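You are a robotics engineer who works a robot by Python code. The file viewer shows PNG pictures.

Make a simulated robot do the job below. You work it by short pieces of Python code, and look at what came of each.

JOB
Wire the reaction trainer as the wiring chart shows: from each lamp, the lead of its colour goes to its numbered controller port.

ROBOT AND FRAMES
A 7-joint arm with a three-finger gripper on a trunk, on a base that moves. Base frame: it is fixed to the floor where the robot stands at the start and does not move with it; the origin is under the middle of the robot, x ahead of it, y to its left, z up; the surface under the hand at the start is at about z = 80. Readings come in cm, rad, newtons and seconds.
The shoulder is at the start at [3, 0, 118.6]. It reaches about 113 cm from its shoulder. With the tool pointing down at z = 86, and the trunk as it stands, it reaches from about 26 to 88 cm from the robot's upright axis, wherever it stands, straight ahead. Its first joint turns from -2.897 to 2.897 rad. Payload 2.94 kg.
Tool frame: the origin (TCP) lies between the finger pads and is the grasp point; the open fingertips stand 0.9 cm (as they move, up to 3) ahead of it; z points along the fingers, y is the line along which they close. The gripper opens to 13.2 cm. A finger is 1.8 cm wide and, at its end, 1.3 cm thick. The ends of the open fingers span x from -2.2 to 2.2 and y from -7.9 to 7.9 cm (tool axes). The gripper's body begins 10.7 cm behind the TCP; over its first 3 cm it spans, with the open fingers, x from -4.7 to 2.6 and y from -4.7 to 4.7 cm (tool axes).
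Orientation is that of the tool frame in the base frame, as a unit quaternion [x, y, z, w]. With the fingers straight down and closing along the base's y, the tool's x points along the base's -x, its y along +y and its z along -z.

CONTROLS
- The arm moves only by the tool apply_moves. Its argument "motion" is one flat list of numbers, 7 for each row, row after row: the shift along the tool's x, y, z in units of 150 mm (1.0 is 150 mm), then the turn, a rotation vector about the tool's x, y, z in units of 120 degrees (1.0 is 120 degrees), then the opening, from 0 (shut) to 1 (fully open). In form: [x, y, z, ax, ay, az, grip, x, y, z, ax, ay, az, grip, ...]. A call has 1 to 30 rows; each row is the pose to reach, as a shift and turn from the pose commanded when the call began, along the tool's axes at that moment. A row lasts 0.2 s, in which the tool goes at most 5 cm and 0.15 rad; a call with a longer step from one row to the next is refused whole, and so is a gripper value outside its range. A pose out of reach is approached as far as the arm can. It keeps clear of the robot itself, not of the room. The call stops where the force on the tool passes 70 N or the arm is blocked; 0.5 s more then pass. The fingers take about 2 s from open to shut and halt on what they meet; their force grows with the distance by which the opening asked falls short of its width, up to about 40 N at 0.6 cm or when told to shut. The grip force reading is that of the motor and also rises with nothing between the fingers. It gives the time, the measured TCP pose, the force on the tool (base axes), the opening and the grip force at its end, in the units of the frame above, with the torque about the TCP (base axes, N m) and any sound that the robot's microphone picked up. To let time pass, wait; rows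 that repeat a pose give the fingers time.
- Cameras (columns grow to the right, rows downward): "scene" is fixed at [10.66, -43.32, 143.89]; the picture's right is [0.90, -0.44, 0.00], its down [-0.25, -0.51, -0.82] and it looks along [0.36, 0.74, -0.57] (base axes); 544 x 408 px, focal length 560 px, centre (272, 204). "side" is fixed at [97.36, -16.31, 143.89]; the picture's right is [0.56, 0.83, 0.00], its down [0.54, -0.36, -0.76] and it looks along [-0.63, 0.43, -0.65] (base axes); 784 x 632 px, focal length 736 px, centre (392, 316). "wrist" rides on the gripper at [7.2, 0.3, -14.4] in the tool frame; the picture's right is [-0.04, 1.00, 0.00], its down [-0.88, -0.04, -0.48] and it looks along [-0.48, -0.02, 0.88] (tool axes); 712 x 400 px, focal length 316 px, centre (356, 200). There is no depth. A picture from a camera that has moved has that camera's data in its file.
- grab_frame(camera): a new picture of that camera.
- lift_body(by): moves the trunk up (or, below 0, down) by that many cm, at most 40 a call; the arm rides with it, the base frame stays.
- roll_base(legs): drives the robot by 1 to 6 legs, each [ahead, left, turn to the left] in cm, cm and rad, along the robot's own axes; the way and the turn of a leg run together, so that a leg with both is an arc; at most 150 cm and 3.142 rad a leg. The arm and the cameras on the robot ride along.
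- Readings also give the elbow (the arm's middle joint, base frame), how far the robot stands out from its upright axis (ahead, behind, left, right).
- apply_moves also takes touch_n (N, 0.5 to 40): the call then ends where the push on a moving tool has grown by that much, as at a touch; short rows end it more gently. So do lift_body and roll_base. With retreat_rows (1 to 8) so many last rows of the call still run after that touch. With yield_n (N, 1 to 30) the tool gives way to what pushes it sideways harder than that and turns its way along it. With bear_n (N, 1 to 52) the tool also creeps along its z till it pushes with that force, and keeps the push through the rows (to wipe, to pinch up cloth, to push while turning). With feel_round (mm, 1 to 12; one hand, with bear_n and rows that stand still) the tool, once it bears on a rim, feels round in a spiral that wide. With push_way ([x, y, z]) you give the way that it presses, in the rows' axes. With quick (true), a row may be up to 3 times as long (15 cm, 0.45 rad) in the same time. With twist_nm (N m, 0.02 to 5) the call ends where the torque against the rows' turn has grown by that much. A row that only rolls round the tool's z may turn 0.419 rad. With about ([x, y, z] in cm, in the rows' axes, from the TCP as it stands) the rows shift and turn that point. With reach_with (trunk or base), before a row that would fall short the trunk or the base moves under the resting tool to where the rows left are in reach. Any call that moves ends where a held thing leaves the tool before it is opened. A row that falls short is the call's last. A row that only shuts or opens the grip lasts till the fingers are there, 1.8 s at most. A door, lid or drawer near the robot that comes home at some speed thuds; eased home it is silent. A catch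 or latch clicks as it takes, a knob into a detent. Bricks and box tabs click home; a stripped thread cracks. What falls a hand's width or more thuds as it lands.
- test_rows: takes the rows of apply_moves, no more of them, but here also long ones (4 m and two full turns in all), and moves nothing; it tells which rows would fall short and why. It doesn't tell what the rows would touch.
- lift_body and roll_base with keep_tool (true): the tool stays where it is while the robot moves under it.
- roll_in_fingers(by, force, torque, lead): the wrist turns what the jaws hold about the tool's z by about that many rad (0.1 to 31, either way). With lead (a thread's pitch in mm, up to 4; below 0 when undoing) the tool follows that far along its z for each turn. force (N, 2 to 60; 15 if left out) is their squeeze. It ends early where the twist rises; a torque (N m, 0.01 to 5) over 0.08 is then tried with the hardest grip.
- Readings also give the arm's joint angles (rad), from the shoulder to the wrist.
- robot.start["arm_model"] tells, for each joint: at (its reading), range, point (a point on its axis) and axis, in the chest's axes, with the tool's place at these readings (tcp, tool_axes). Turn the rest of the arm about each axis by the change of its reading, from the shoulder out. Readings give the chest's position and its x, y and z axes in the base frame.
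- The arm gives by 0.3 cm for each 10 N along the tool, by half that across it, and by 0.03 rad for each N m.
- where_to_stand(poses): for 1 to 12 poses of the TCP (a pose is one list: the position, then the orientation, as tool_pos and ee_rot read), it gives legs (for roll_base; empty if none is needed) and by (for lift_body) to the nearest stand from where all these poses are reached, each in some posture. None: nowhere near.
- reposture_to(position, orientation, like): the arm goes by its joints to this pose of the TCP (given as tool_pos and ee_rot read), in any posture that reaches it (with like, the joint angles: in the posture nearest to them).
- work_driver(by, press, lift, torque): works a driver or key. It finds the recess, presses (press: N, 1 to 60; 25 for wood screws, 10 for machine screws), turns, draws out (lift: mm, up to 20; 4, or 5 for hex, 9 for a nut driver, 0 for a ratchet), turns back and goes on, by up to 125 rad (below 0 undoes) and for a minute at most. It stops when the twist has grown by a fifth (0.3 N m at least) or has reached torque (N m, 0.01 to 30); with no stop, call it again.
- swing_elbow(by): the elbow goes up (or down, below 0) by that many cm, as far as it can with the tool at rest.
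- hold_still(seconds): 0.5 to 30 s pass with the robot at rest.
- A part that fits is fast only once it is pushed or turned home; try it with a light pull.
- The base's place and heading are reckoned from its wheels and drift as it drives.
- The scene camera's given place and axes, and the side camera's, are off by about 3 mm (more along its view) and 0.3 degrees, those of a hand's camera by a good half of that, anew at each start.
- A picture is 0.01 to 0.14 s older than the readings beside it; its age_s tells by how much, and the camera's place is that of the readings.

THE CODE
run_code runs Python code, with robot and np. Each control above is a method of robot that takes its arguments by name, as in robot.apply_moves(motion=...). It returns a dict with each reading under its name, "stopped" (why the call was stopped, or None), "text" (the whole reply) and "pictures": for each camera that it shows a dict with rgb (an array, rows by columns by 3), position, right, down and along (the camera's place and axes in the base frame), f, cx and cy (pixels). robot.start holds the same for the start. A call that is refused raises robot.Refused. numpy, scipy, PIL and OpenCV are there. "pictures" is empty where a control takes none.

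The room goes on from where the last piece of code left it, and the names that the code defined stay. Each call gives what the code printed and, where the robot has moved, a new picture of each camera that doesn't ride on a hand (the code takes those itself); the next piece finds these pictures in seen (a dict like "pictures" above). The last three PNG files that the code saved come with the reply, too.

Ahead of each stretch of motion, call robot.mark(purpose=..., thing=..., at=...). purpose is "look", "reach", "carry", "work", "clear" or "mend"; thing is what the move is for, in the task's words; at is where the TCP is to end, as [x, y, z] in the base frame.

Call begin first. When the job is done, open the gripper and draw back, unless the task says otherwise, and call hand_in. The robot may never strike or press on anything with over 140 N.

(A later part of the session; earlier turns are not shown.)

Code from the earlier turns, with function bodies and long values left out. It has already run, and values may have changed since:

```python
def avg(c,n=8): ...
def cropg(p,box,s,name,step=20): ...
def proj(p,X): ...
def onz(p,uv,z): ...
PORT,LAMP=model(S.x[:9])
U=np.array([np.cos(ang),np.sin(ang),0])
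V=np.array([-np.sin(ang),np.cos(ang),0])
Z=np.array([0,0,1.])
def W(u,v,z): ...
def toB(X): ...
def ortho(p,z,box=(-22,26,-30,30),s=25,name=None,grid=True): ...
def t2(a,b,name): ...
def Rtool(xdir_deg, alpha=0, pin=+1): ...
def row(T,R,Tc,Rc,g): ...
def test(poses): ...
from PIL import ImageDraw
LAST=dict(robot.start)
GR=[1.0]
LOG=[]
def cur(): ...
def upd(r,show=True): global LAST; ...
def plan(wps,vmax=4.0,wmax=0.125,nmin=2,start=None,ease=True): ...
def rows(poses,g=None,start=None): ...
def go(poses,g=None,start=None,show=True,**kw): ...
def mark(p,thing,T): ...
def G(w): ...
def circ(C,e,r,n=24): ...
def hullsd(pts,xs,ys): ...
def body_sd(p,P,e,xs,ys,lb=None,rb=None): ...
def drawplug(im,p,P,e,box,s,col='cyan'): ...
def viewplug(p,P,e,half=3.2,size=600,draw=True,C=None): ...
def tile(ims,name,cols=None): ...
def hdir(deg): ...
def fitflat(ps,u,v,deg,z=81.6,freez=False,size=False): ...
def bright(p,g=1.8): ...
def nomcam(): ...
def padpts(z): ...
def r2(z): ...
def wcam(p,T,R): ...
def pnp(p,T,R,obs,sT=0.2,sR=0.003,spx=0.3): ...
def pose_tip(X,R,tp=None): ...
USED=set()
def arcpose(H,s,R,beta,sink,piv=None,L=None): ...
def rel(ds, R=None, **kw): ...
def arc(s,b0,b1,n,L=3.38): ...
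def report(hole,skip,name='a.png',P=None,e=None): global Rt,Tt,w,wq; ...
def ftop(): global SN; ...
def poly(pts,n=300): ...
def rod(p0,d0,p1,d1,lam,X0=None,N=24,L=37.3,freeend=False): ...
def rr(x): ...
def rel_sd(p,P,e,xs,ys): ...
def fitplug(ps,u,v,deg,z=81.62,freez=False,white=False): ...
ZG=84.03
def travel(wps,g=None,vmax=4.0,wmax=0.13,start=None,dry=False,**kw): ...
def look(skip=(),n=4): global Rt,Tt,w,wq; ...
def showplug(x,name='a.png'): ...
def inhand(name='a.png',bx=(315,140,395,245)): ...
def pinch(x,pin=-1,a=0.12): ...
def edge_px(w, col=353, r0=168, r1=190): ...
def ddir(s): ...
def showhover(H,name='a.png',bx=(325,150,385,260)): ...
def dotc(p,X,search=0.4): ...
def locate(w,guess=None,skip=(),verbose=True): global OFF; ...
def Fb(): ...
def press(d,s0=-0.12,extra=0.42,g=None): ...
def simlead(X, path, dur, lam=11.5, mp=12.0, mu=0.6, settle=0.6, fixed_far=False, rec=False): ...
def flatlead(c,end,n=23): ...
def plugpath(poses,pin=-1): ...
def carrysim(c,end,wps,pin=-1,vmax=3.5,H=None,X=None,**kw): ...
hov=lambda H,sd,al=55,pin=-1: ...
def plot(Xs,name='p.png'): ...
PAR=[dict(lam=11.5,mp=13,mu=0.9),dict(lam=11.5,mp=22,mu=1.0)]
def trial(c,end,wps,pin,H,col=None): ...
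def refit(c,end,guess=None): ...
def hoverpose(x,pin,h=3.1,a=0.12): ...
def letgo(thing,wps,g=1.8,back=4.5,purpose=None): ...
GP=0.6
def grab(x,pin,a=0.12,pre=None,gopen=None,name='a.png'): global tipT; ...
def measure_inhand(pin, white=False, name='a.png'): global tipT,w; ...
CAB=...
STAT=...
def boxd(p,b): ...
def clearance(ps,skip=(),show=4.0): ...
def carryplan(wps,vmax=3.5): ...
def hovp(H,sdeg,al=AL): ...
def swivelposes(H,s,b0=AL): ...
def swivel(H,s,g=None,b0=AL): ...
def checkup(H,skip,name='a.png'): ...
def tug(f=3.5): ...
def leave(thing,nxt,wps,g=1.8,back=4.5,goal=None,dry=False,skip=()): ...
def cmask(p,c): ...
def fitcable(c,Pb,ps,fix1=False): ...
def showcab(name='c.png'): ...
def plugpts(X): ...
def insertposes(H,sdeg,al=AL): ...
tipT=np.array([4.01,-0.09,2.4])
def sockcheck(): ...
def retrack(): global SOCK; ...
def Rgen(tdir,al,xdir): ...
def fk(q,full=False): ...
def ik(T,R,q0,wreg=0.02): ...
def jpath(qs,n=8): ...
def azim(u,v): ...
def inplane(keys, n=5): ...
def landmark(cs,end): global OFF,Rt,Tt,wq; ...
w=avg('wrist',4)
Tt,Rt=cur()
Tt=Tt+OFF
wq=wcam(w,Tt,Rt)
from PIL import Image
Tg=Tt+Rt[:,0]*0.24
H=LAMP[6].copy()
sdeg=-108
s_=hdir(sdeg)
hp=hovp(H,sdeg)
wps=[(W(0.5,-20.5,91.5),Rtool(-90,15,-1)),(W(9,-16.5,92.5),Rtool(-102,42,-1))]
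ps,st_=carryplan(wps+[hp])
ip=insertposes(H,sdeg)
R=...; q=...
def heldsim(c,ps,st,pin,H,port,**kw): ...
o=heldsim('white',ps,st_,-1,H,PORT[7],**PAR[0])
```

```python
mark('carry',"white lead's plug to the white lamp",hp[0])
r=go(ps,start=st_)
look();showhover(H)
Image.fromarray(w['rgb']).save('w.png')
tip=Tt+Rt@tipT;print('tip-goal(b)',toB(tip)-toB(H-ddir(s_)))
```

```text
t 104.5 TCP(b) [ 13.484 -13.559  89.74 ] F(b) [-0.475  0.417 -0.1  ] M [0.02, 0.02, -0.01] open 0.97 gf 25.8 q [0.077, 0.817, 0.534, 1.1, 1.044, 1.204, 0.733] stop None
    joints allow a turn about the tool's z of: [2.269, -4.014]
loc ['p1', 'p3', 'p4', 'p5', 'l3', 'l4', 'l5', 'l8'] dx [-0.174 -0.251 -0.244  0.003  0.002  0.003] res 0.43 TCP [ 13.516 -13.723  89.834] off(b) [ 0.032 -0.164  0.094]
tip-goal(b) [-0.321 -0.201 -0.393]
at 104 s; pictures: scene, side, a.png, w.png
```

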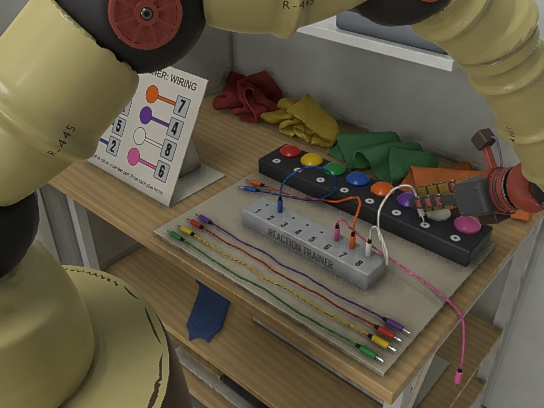

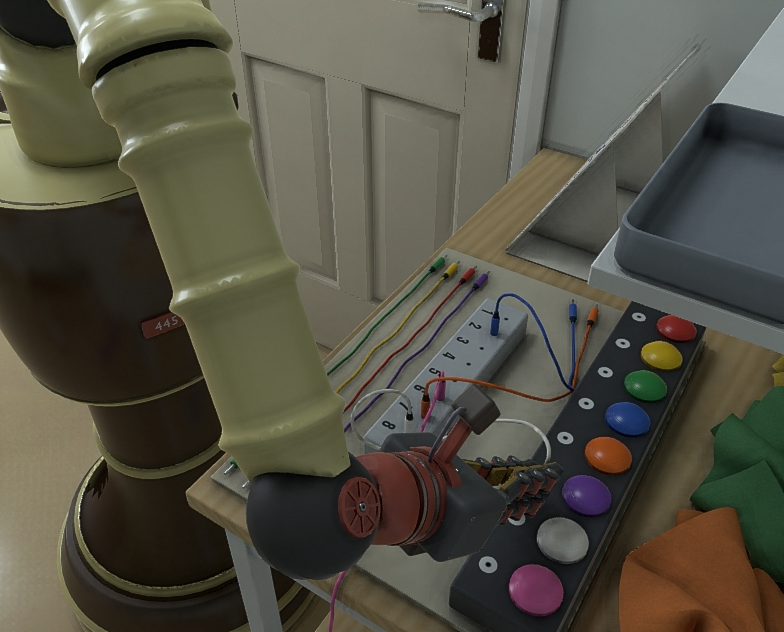

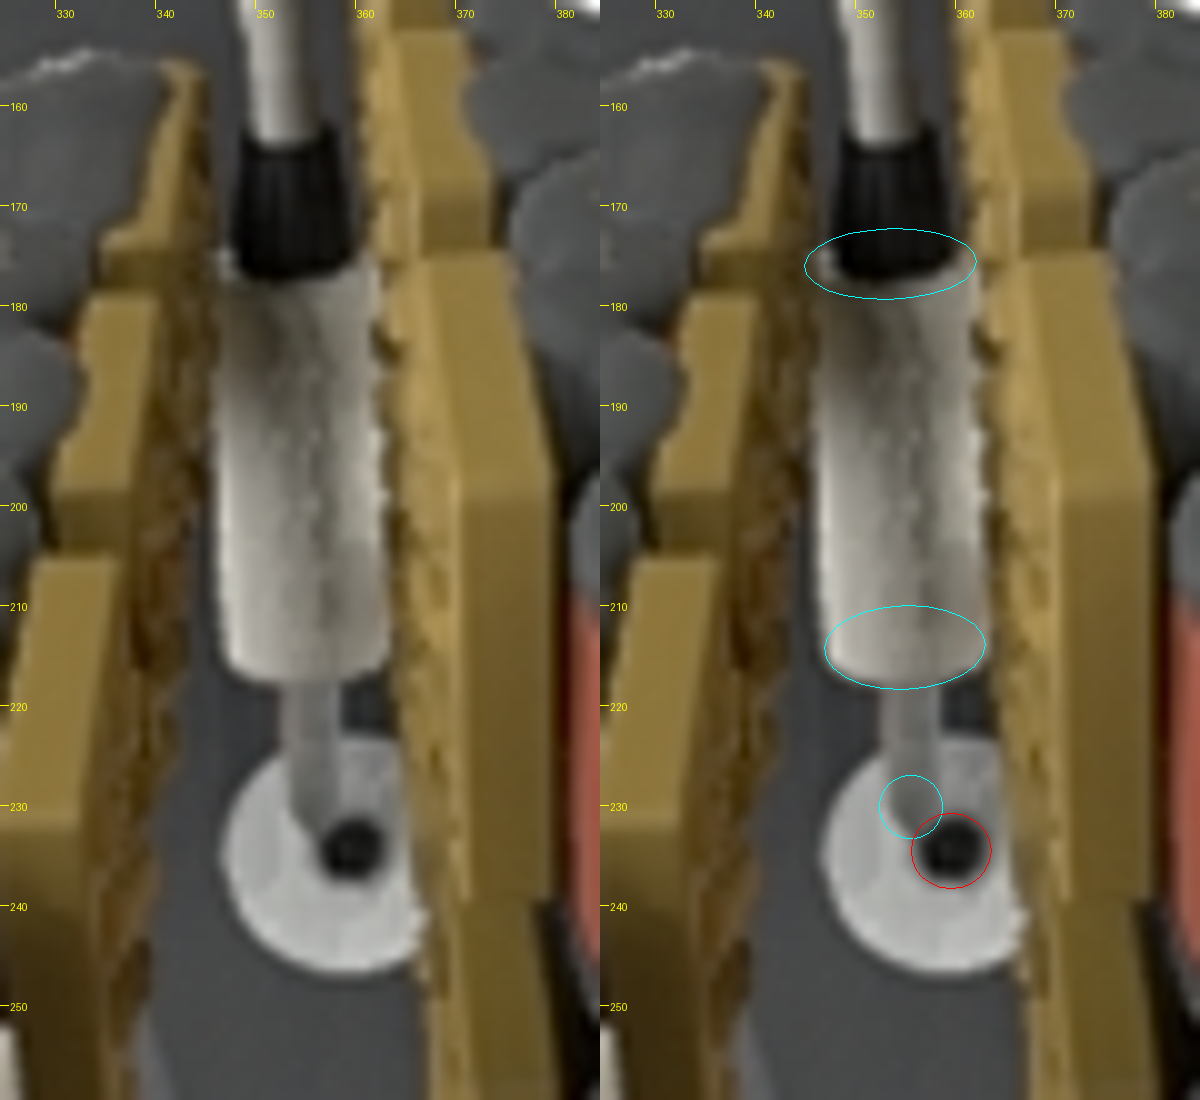

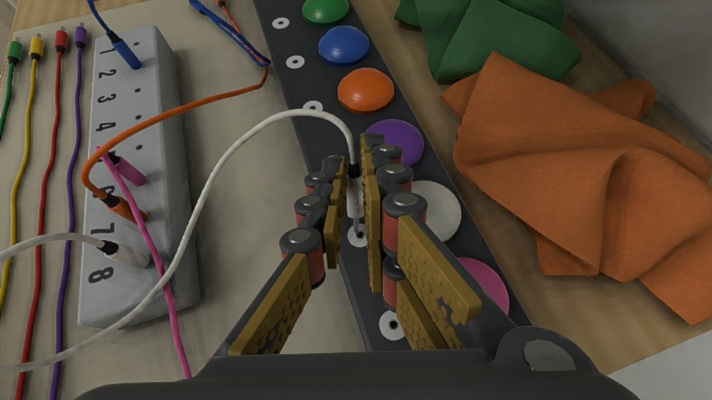

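```python
mark('work',"white lead's plug into the white lamp",insertposes(H,sdeg)[-1][0])
r=swivel(H,s_)
d=checkup(H,['l7'])
```

```text
t 107.3 TCP(b) [ 13.223 -15.62   89.6  ] F(b) [-0.181  4.201 13.4  ] M [0.28, 0.13, 0.01] open 1.0 gf 27.0 q [0.108, 0.846, 0.518, 1.072, 1.031, 1.234, 0.735] stop None
    joints allow a turn about the tool's z of: [2.269, -3.84]
loc ['p1', 'p3', 'p5', 'l3', 'l4', 'l5', 'l6'] dx [ 0.006 -0.028  0.069  0.006  0.002  0.003] res 0.25 TCP [ 13.25  -15.812  89.763] off(b) [ 0.028 -0.192  0.163]
pivot-hole s,y,z -0.06 0.18 3.3 home z 2.08
at 107 s; pictures: scene, side, a.png
```

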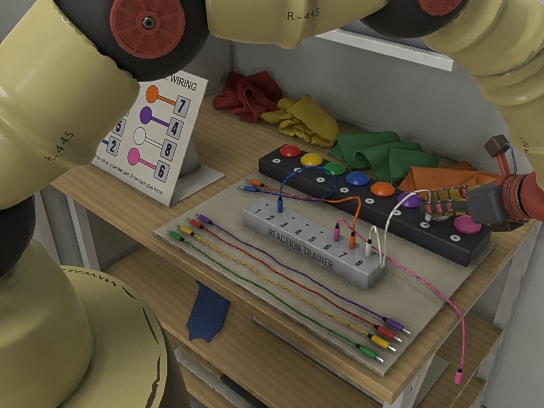

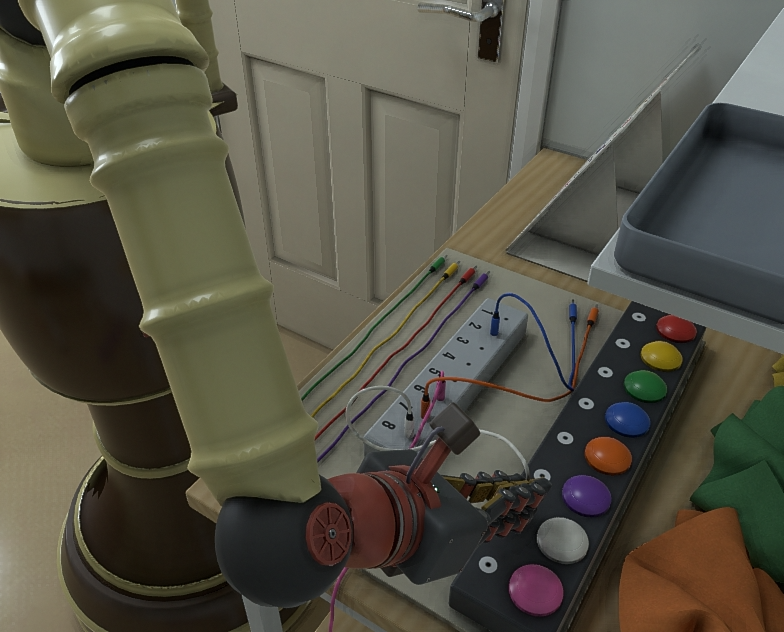

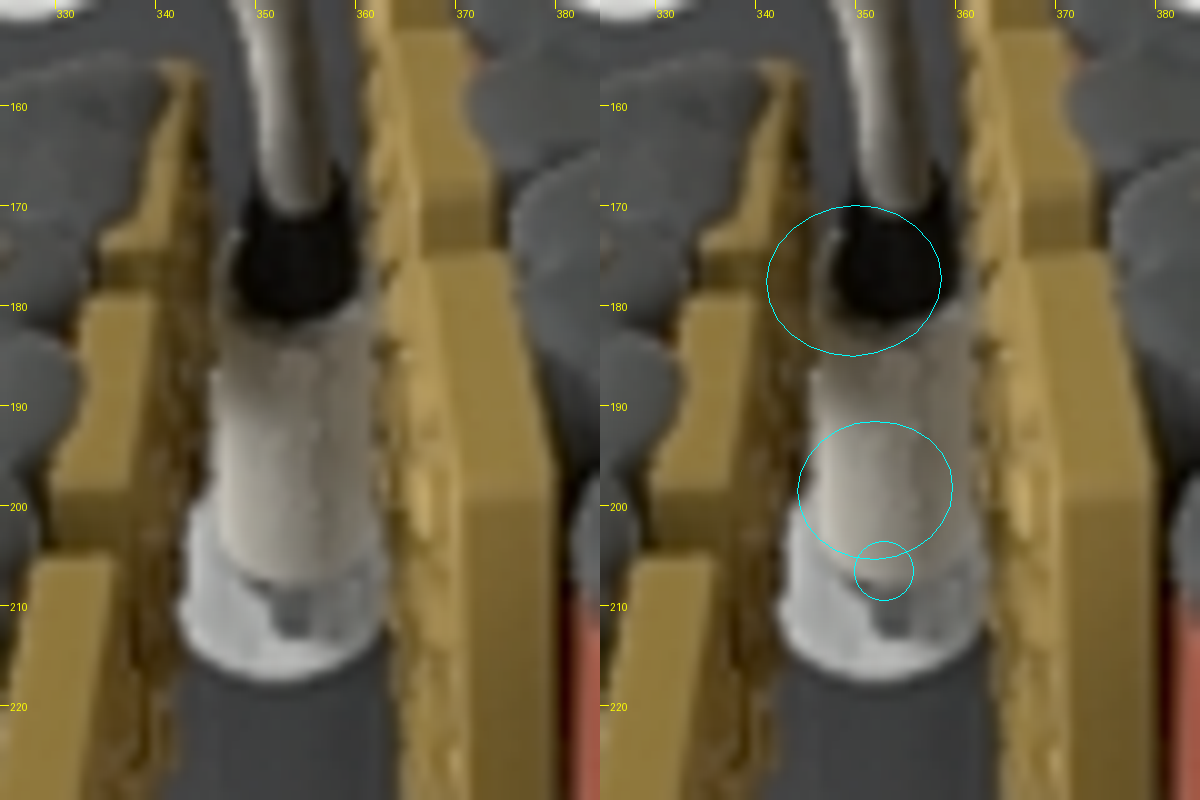

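```python
ftop()
ims=[]
for c,s in(('scene',16),('side',12)):
    p=SN[c];uv=proj(p,H+Z*1.5);h=28 if c=='scene' else 38;bx=(int(uv[0]-h),int(uv[1]-h),int(uv[0]+h),int(uv[1]+h))
    im=cropg(bright(p,1.5),bx,s,None,10);dd=ImageDraw.Draw(im);q=[tuple(a) for a in (proj(p,circ(H,Z,0.26))+.5-np.array(bx[:2]))*s];dd.line(q+q[:1],fill='red');ims.append(im)
tile(ims,'a.png')
w8=avg('wrist',12);bx=(335,160,372,225);im=cropg(bright(w8,1.3),bx,16,None,10);im2=im.copy();dd=ImageDraw.Draw(im2)
for rr_ in(0.26,0.75):
    q=[tuple(a) for a in (proj(wq,circ(H,Z,rr_))+.5-np.array(bx[:2]))*16];dd.line(q+q[:1],fill='red')
tile([im,im2],'b.png')
for l in LOG: print(l['clock'],toB(np.array(l['tool_pos'])).round(2),np.round([np.dot(l['ft_force'],a) for a in(U,V,Z)],1),l['opening'],l['grip_force'],'snap' if 'snap' in l['text'] else '')
```

```text
4.8 [-4.94 18.74 87.44] [-0.2 -0.7 -0.4] 1.95 0.0 
8.3 [-5.1  18.87 83.81] [ 0.   0.  -0.5] 1.64 0.0 
9.7 [-5.19 18.87 83.6 ] [-0.4  0.6  0.2] 0.96 21.2 
13.3 [ -0.13 -11.92  90.08] [ 0.7 -0.1 -0.9] 0.96 21.1 
16.9 [ -0.04 -12.14  89.02] [-1.3 -0.4  0.7] 0.96 21.3 
18.4 [ -0.09 -10.69  89.57] [ 0.3 -0.2 -0.4] 0.96 21.3 
20.9 [ -0.33 -11.37  89.08] [ 1.  -0.1  2.1] 0.96 21.4 
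22.5 [ -0.24 -10.82  89.09] [-0.9 -5.   6.7] 1.01 21.1 
24.0 [-0.07 -9.26 88.97] [-0.1 -3.1  3.1] 0.98 21.7 
26.7 [-0.11 -9.19 88.85] [-3.1 -0.9 15.5] 0.98 22.0 
28.0 [-0.09 -9.49 88.36] [-2.1  0.4  8.7] 0.98 21.6 snap
29.4 [-0.16 -9.57 88.51] [-0.   0.7 -7.3] 0.98 22.5 
31.7 [-0.2  -1.28 95.94] [-0.4 -0.7  1. ] 1.78 0.1 
33.9 [ 1.44 18.1  86.89] [0.8 1.5 0.2] 1.78 0.1 
37.1 [ 2.21 20.32 83.89] [-0.7 -0.  -0.2] 1.78 0.1 
38.0 [ 2.1  20.4  83.77] [-0.6  0.8 -0.2] 1.0 6.4 
40.8 [ 0.17 -5.06 90.02] [ 0.2  0.1 -0.4] 1.0 6.5 
44.6 [-0.18 -3.29 89.13] [-0.8 -2.6  4.1] 0.96 24.4 
46.7 [-0.12 -3.09 88.29] [-3.2 -0.1  9. ] 0.96 24.5 snap
47.8 [-0.13 -3.1  88.3 ] [-0.9 -4.  -3. ] 0.96 24.6 
50.3 [ 1.16  2.05 96.53] [ 0.4  0.4 -0.7] 1.76 0.1 
52.9 [  5.95 -18.85  87.17] [0.8 0.1 0.6] 1.76 0.0 
55.7 [  5.71 -19.18  83.74] [0.2 0.2 1.3] 0.98 26.3 
59.6 [ 0.24  8.45 90.04] [-0.5  0.   0.3] 1.01 27.3 
63.0 [-1.45  7.58 89.01] [3.1 0.3 1.3] 0.93 27.7 
65.2 [-1.35  7.73 88.21] [-4.1  3.4 11.9] 0.93 27.3 snap
66.2 [-1.32  7.73 88.21] [-1.2  2.8  2.3] 0.93 27.0 
67.1 [-1.34  7.73 88.21] [ 3.1  4.5 -2.4] 0.93 27.9 
70.0 [-4.75  4.04 96.26] [ 0.2 -0.5  0.4] 1.69 0.0 
73.0 [  8.87 -17.55  87.05] [ 0.2  0.7 -0.5] 1.69 0.1 
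75.4 [  8.81 -17.45  83.73] [ 1.2 -1.   1.7] 0.98 27.0 
81.4 [ 0.65 -7.95 90.07] [-0.3  0.3  0.3] 0.98 26.1 
84.2 [-1.01 -7.23 89.29] [ 2.9 -1.2  8.5] 0.98 27.6 
85.7 [-1.49 -7.2  88.99] [ 3.7 -0.7  4.1] 0.93 27.3 
87.7 [-1.47 -7.04 88.31] [ 0.1 -2.2 10.3] 0.93 27.4 snap
88.8 [-1.46 -7.05 88.32] [ 4.2 -1.   0.2] 0.93 27.0 
89.7 [-1.69 -7.33 88.32] [ 3.1 -1.  -4.4] 0.93 27.1 
92.4 [-6.54 -4.37 94.75] [-0.   0.4 -0.4] 1.56 0.2 
96.3 [ -5.64 -22.95  86.97] [0.2 0.5 0.6] 1.56 0.0 
99.4 [ -5.25 -21.86  83.87] [-0.  -0.9  0.4] 1.56 0.1 
101.6 [ -5.19 -21.48  83.72] [2.5 0.  3. ] 0.97 26.2 
104.5 [ 13.48 -13.56  89.74] [-0.5  0.4 -0.1] 0.97 25.8 
107.3 [ 13.22 -15.62  89.6 ] [-0.2  4.2 13.4] 1.0 27.0
at 107 s; pictures: a.png, b.png
```

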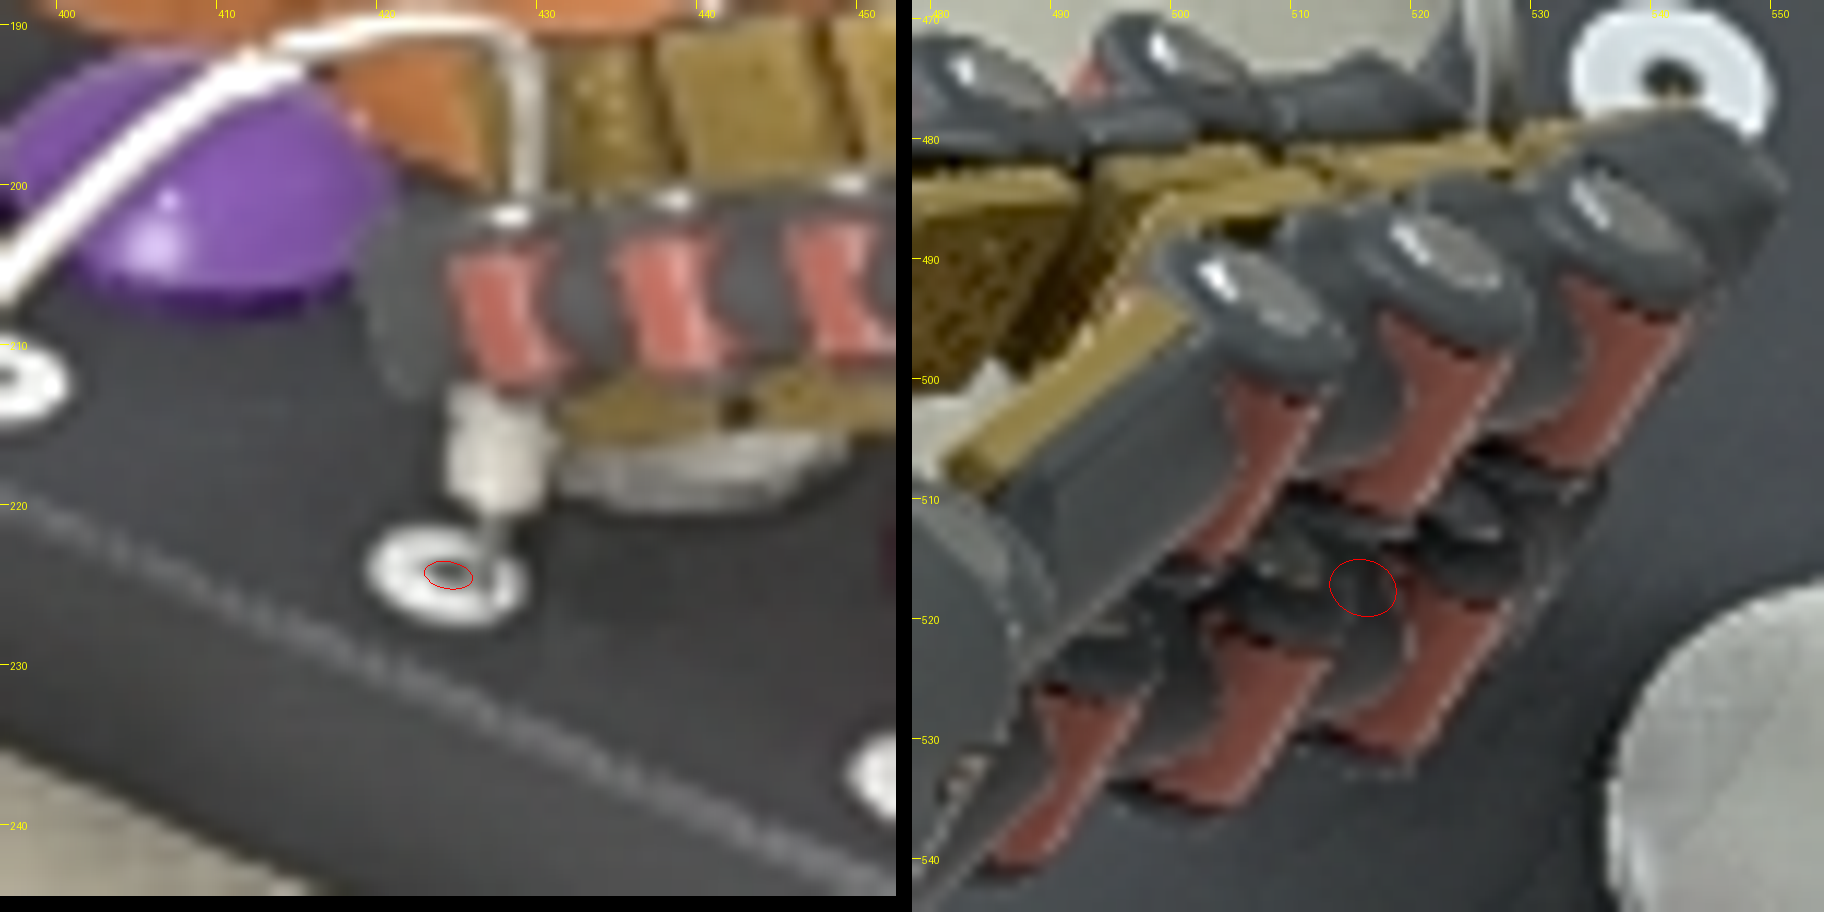

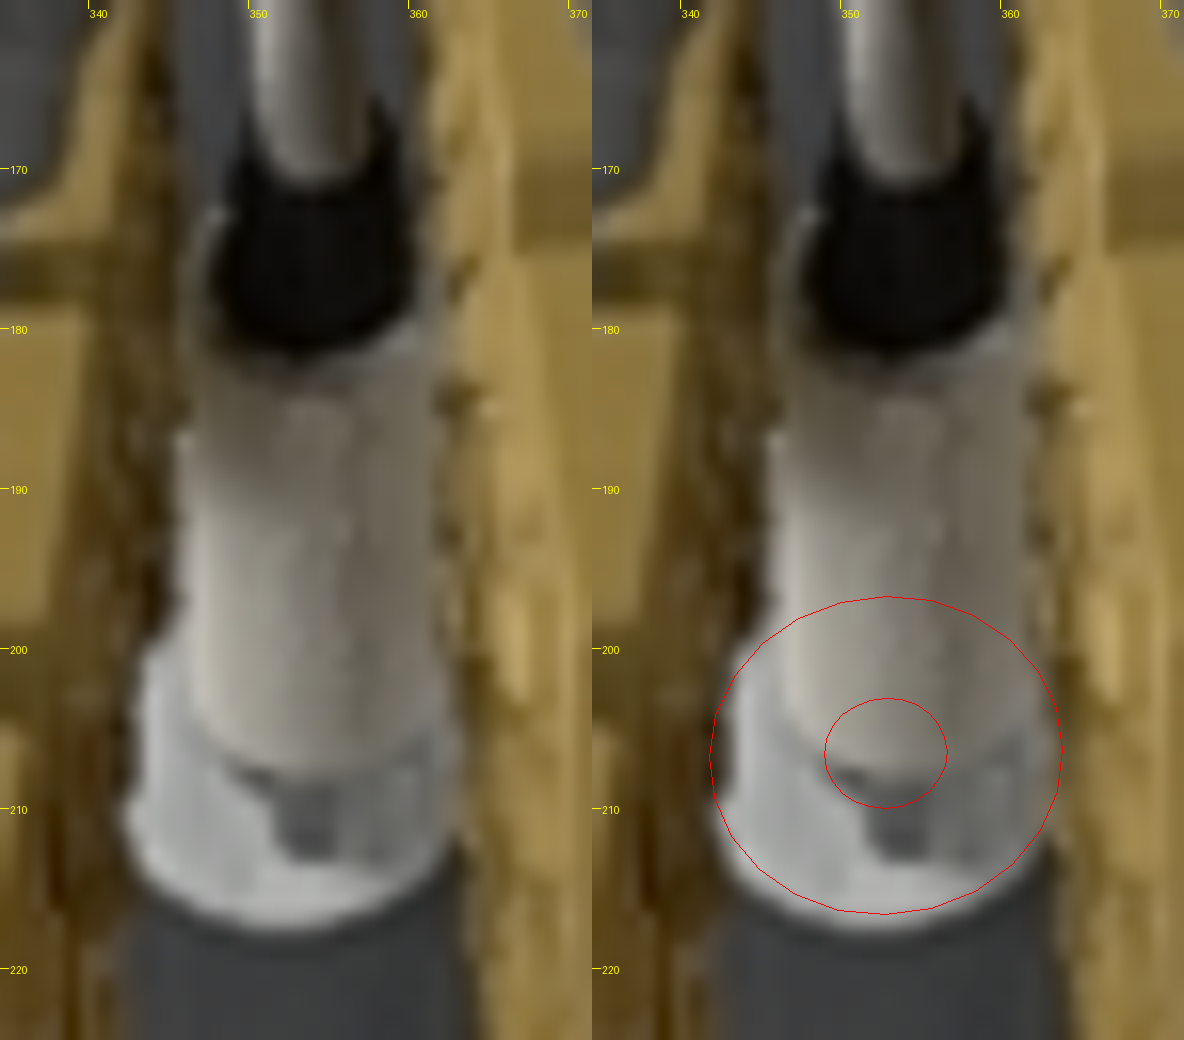

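```python
y_=np.cross(Z,s_)
Xw=onz(wq,(353.6,211.2),84.9);Xs=onz(SN['scene'],(427.4,225.0),84.9)
print('wrist',round((Xw-H)@s_,2),round((Xw-H)@y_,2),'scene',round((Xs-H)@s_,2),round((Xs-H)@y_,2))
ds=-(Xw-H)@s_-0.06;dy=-(Xw-H)@y_
mark('mend',"white lead's plug back over the white lamp's hole",Tt+s_*ds+Z*0.2)
lat=s_*ds+y_*dy
r=rel([Z*0.3,Z*0.55+lat*0.3,Z*0.58+lat,Z*0.58+lat])
look(skip=['l7'])
def tipview(H,name='b.png',bx=(335,160,372,225)):
    w8=avg('wrist',8);im=cropg(bright(w8,1.3),bx,14,None,10);im2=im.copy();dd=ImageDraw.Draw(im2)
    for rr_ in(0.22,0.75):
        q=[tuple(a) for a in (proj(wq,circ(H,Z,rr_))+.5-np.array(bx[:2]))*14];dd.line(q+q[:1],fill='red')
    ftop();p=SN['scene'];uv=proj(p,H+Z*1.0);h=22;b2=(int(uv[0]-h),int(uv[1]-h),int(uv[0]+h),int(uv[1]+h))
    i3=cropg(bright(p,1.5),b2,18,None,10);dd=ImageDraw.Draw(i3);q=[tuple(a) for a in (proj(p,circ(H,Z,0.22))+.5-np.array(b2[:2]))*18];dd.line(q+q[:1],fill='red')
    tile([im,im2,i3],name,3)
tipview(H)
pv=Tt+Rt@np.array([-0.5,-0.03,2.4]);print('pivot',round((pv-H)@s_,2),round((pv-H)@y_,2),round((pv-H)[2],2))
```

```text
wrist 0.44 0.05 scene 0.56 0.11
t 108.4 TCP(b) [ 13.2   -15.133  89.8  ] F(b) [-0.461  0.194 -0.5  ] M [0.0, 0.0, 0.02] open 1.0 gf 26.9 q [0.099, 0.822, 0.527, 1.094, 1.031, 1.215, 0.735] stop None
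    joints allow a turn about the tool's z of: [2.269, -4.014]
drop l6 [-0.483  1.835]
drop p5 [-0.898  0.818]
drop l5 [-0.172  1.066]
drop l6 [-0.578  1.892]
drop p5 [-1.012  0.897]
drop l5 [-0.286  1.194]
loc ['p1', 'p3', 'l3', 'l4', 'l8'] dx [ 0.039  0.49  -0.174 -0.003  0.006  0.013] res 0.78 TCP [ 13.453 -14.889  89.789] off(b) [ 0.253  0.244 -0.011]
pivot -0.97 0.06 3.29
at 108 s; pictures: scene, side
```

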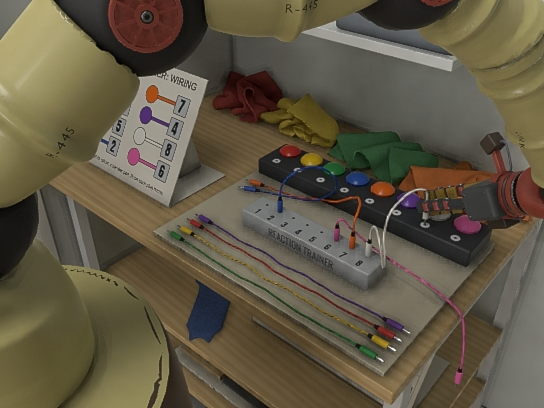

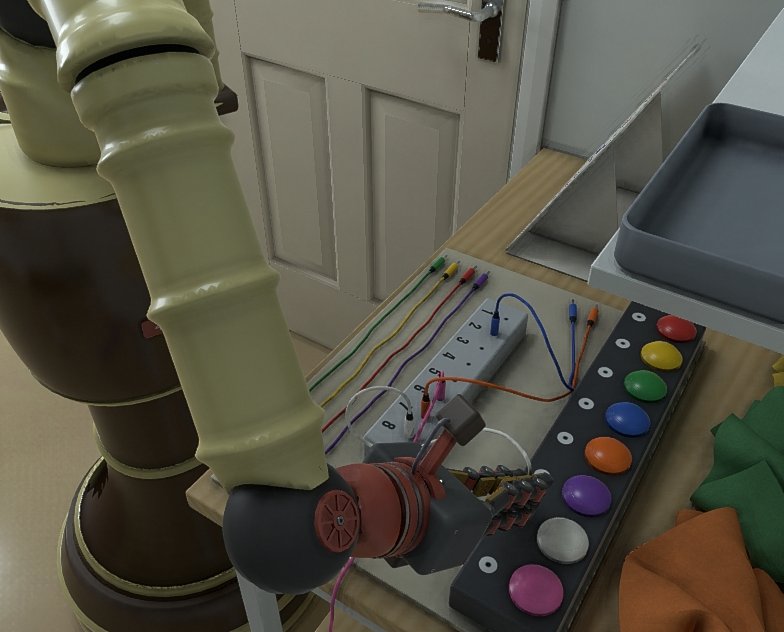

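```python
OFF=W(0.03,-0.17,0.1)-W(0,0,0)
look(skip=['l7','l8'])
tipview(H,'c.png')
pv=Tt+Rt@np.array([-0.5,-0.03,2.4]);print('pivot',round((pv-H)@s_,2),round((pv-H)@y_,2),round((pv-H)[2],2))
```

```text
loc ['p1', 'p3', 'p5', 'l3', 'l4', 'l5', 'l6'] dx [-0.051  0.03  -0.023  0.004  0.002  0.001] res 0.27 TCP [ 13.195 -15.255  89.877] off(b) [-0.005 -0.122  0.077]
pivot -0.55 -0.04 3.39
at 108 s; pictures: none, as the robot has not moved
```

```python
im=Image.open('c.png');im.resize((im.width*4//5,im.height*4//5)).save('a.png')
_tile=tile
def tile(ims,name,cols=None):
    cols=cols or len(ims);w=max(i.width for i in ims);h=max(i.height for i in ims)
    o=Image.new('RGB',(w*cols,h*((len(ims)+cols-1)//cols)))
    for k,i in enumerate(ims):o.paste(i,(k%cols*w,k//cols*h))
    if max(o.size)>1990: o.thumbnail((1990,1990))
    o.save(name)
```

```text
at 108 s; pictures: a.png
```

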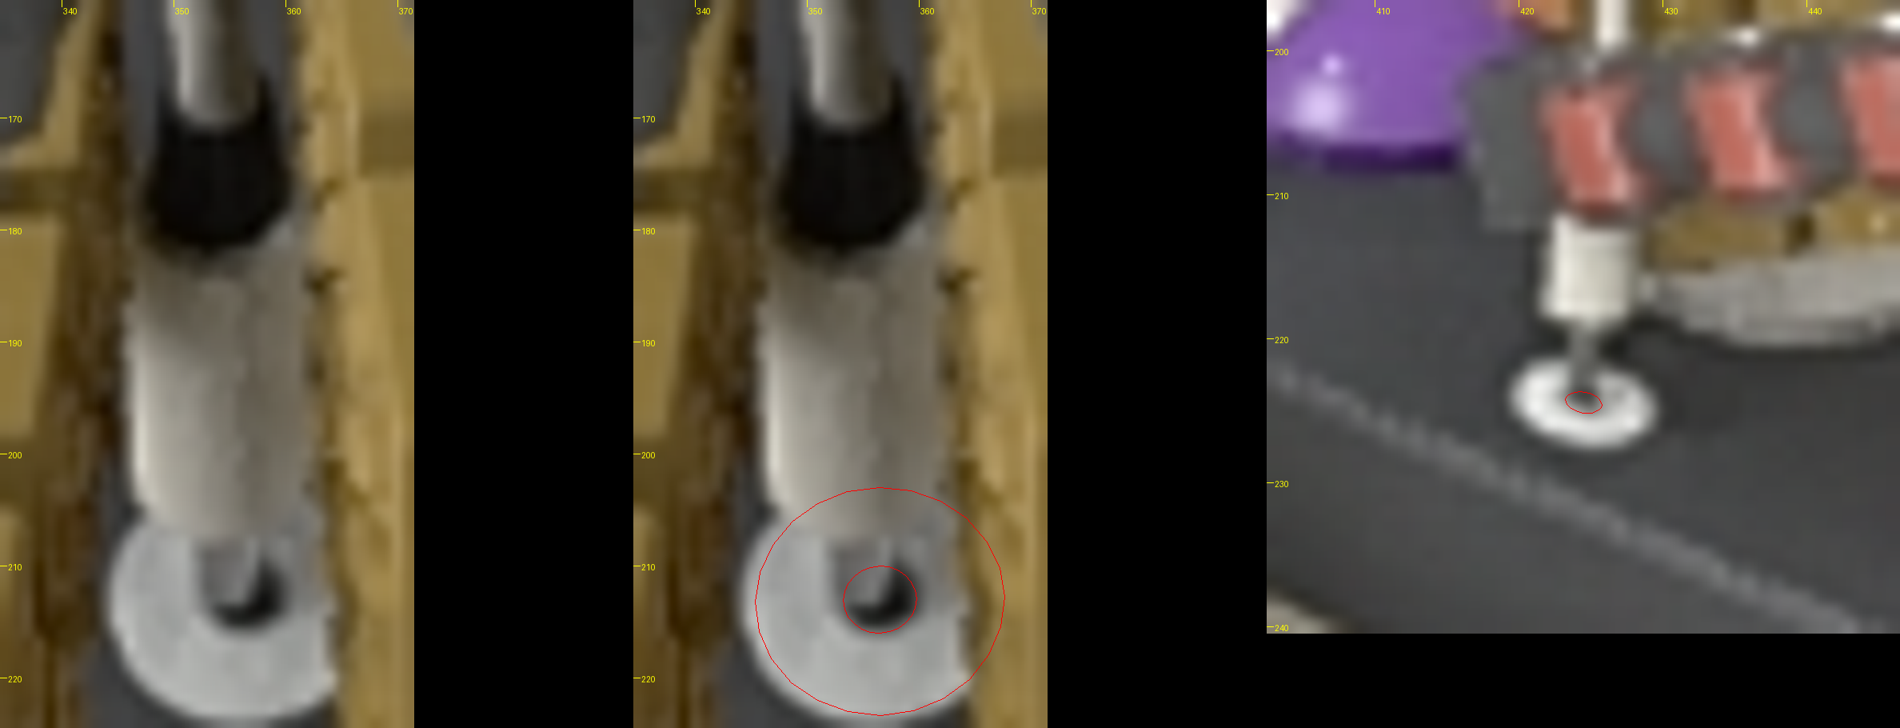

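```python
Xw=onz(wq,(354.5,211.0),85.05);Xh=onz(wq,(356.2,213),84.7);e=Xh-Xw;print(round(e@s_,2),round(e@y_,2))
lat=s_*(e@s_)+y_*(e@y_)
mark('work',"white lead's plug into the white lamp",insertposes(H,sdeg)[-1][0])
r=rel([lat-Z*0.05,lat-Z*0.25,lat-Z*0.45+s_*0.03,lat-Z*0.6+s_*0.15,lat-Z*0.72+s_*0.3,lat-Z*0.8+s_*0.42],touch_n=20)
d=checkup(H,['l7','l8']);tipview(H,'b.png')
```

```text
-0.01 0.1
t 109.9 TCP(b) [ 13.078 -15.396  88.93 ] F(b) [-1.288  2.606  4.5  ] M [0.17, 0.07, 0.04] open 1.0 gf 27.0 q [0.105, 0.85, 0.522, 1.075, 1.033, 1.223, 0.731] stop None
    joints allow a turn about the tool's z of: [2.269, -3.84]
loc ['p1', 'p3', 'p5', 'l4', 'l5'] dx [0.16  0.018 0.075 0.004 0.002 0.002] res 0.24 TCP [ 13.227 -15.564  89.081] off(b) [ 0.149 -0.168  0.151]
pivot-hole s,y,z -0.28 0.08 2.6 home z 2.08
at 110 s; pictures: scene, side, a.png, b.png
```

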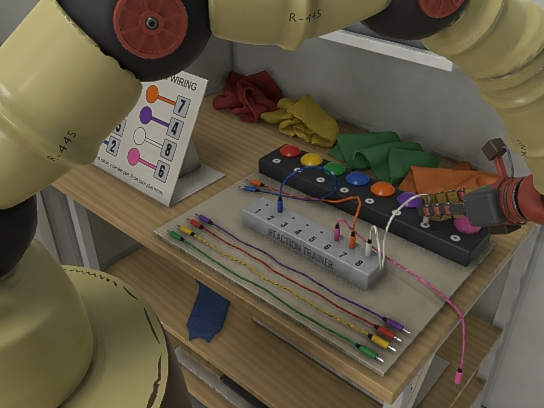

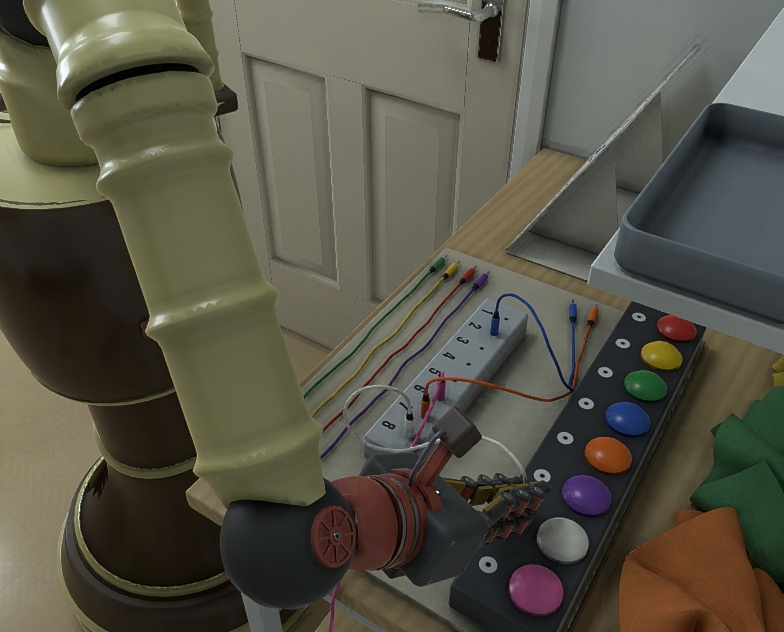

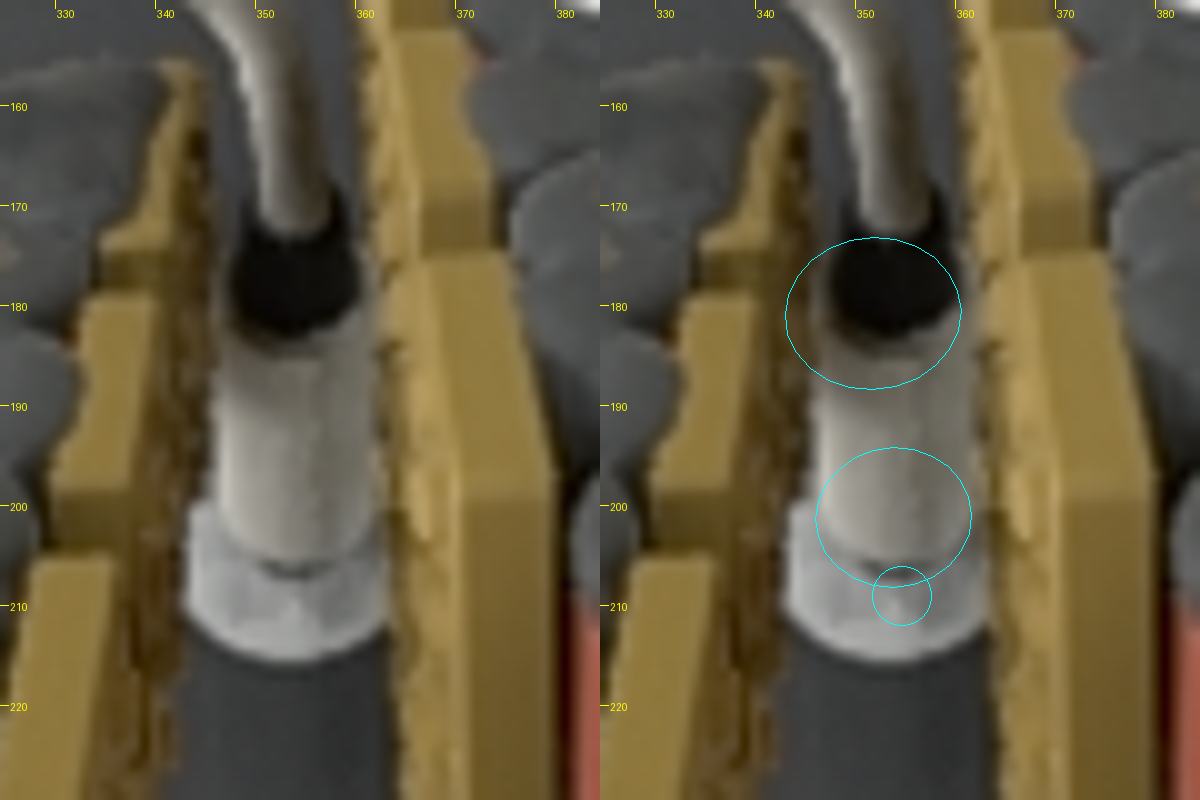

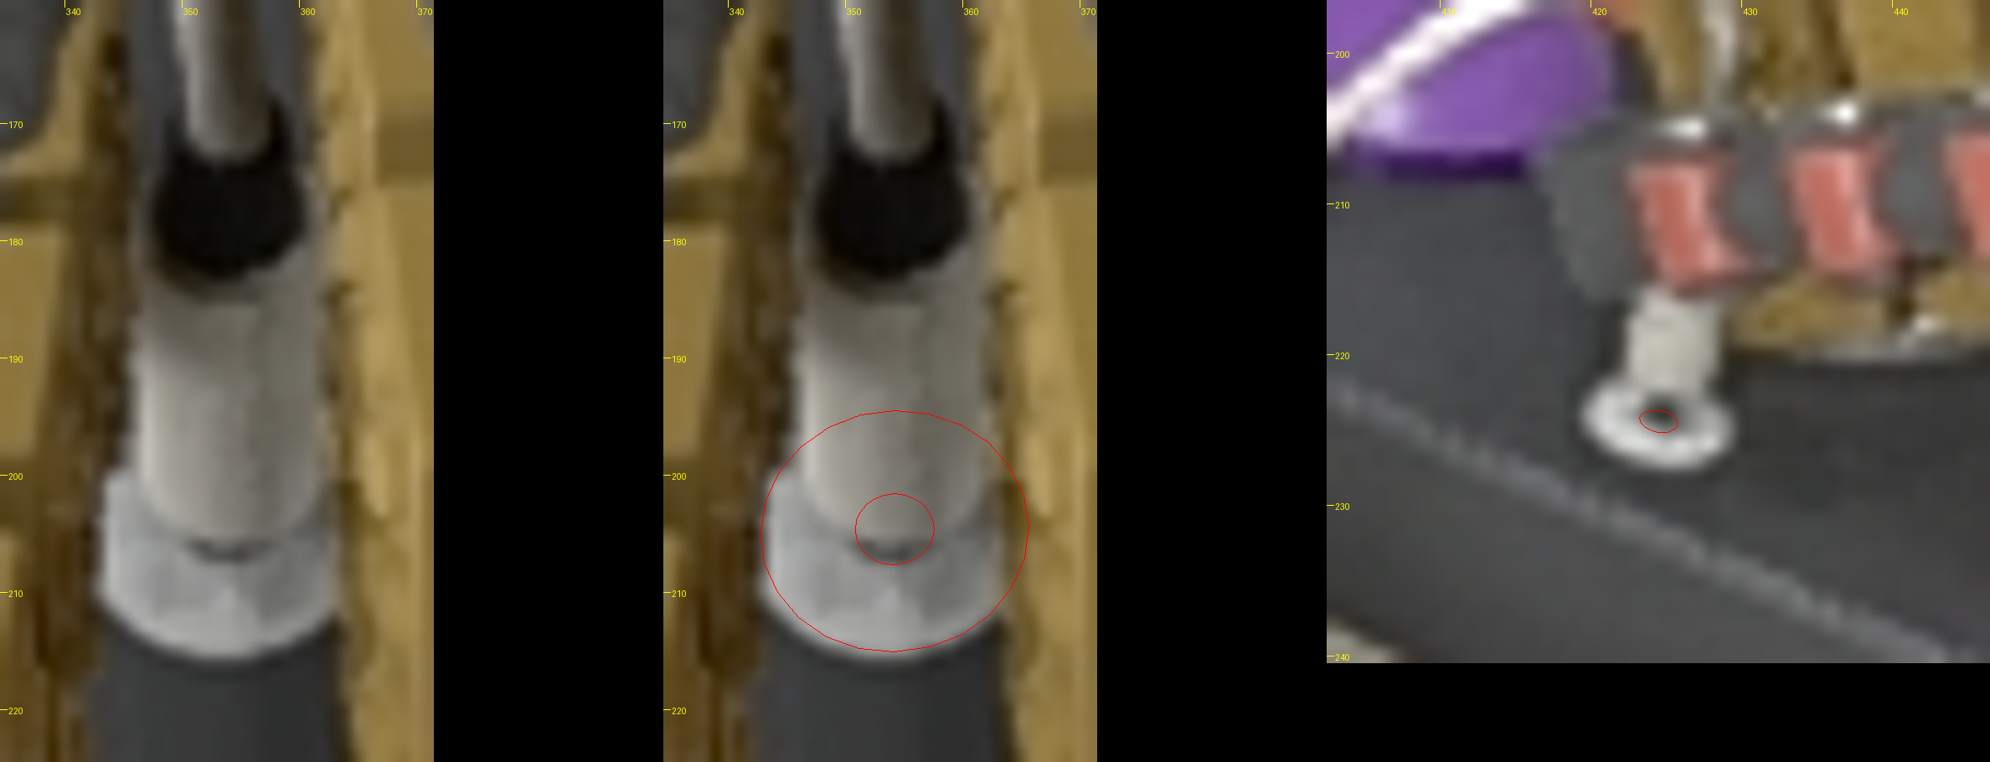

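```python
ok=press(d,s0=-0.2,extra=0.52)
if ok: tug(3.0)
```

```text
lat 0.058613404158629145 -0.0962708195708489 dz 0.8512082396334391
t 111.9 TCP(b) [ 13.209 -15.343  88.43 ] F(b) [-1.851  2.301  9.1  ] M [0.17, 0.11, 0.06] open 1.0 gf 26.6 q [0.106, 0.862, 0.522, 1.066, 1.033, 1.223, 0.728] stop None
    mean force: [-2.45, 0.92, 9.21]
    joints allow a turn about the tool's z of: [2.269, -3.84]
    heard: snap
t 113.0 TCP(b) [ 13.212 -15.311  88.43 ] F(b) [-0.592  0.141  1.1  ] M [0.02, 0.01, -0.03] open 1.0 gf 27.0 q [0.105, 0.852, 0.525, 1.075, 1.031, 1.215, 0.724] stop None
    mean force: [-0.22, 0.35, 0.0]
    joints allow a turn about the tool's z of: [2.269, -3.84]
pull 0.0
t 113.9 TCP(b) [ 13.206 -15.298  88.44 ] F(b) [ 0.926 -1.15  -4.4  ] M [-0.05, -0.08, -0.02] open 1.0 gf 26.5 q [0.105, 0.846, 0.529, 1.08, 1.031, 1.21, 0.723] stop None
    mean force: [0.78, -1.25, -3.9]
    joints allow a turn about the tool's z of: [2.269, -3.84]
pull -3.9
at 114 s; pictures: scene, side
```

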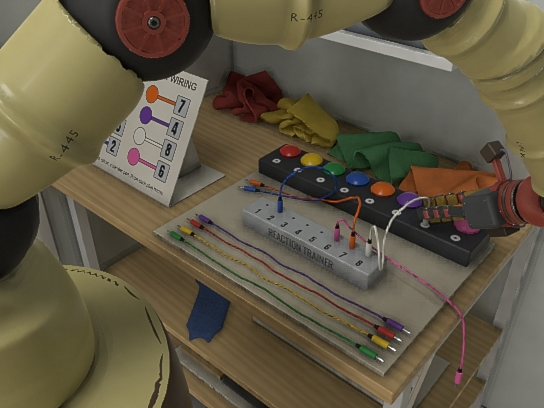

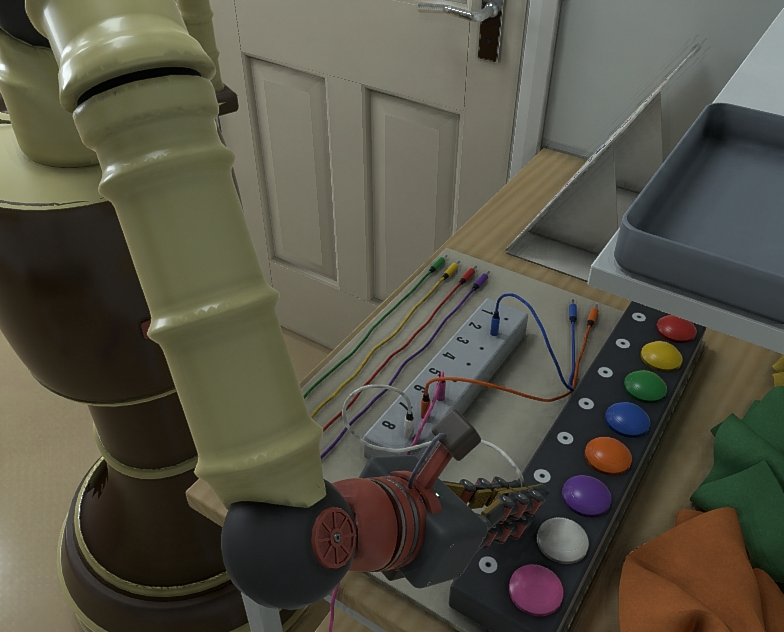

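```python
USED.add('l7');STAT['l7']=plugpts(LAMP[6])
ftop();retrack()
print('cams',toB(SN['scene']['position']).round(1),toB(SN['side']['position']).round(1))
CAB['white']=np.array(poly(np.array([[0,-11.1,88.1],[-3,-11,92.5],[-6.5,-13,90.5],[-4,-15.5,86.5],[2,-14,87],[7.5,-12.5,91.5],[12,-13.3,93],[13.55,-14.2,88.1]]),25))
CAB['white']=fitcable('white',CAB['white'],[SN['side'],SN['scene']],fix1=True) if False else CAB['white']
p=SN['scene'];a=cropg(bright(p,1.4),(430,290,490,400),9,None,10)
b=cropg(bright(SN['side'],1.4),(300,540,380,632),10,None,10)
tile([a,b],'a.png');showcab('c.png')
print(CAB['pink'][-6:].round(1))
```

```text
p 4 shift [-0.1  -0.02] turn deg -0.41 res 0.019
l 7 shift [-0.  0.] turn deg 0.0 res 0.003
cams [-64.3 -46.2 144.1] [ 25.6 -54.4 143.6]
[[  1.8 -29.4  73.1]
 [  1.7 -29.6  72. ]
 [  1.6 -29.7  70.9]
 [  1.6 -29.8  69.9]
 [  1.5 -29.9  68.9]
 [  1.5 -30.   68. ]]
at 114 s; pictures: a.png, c.png
```

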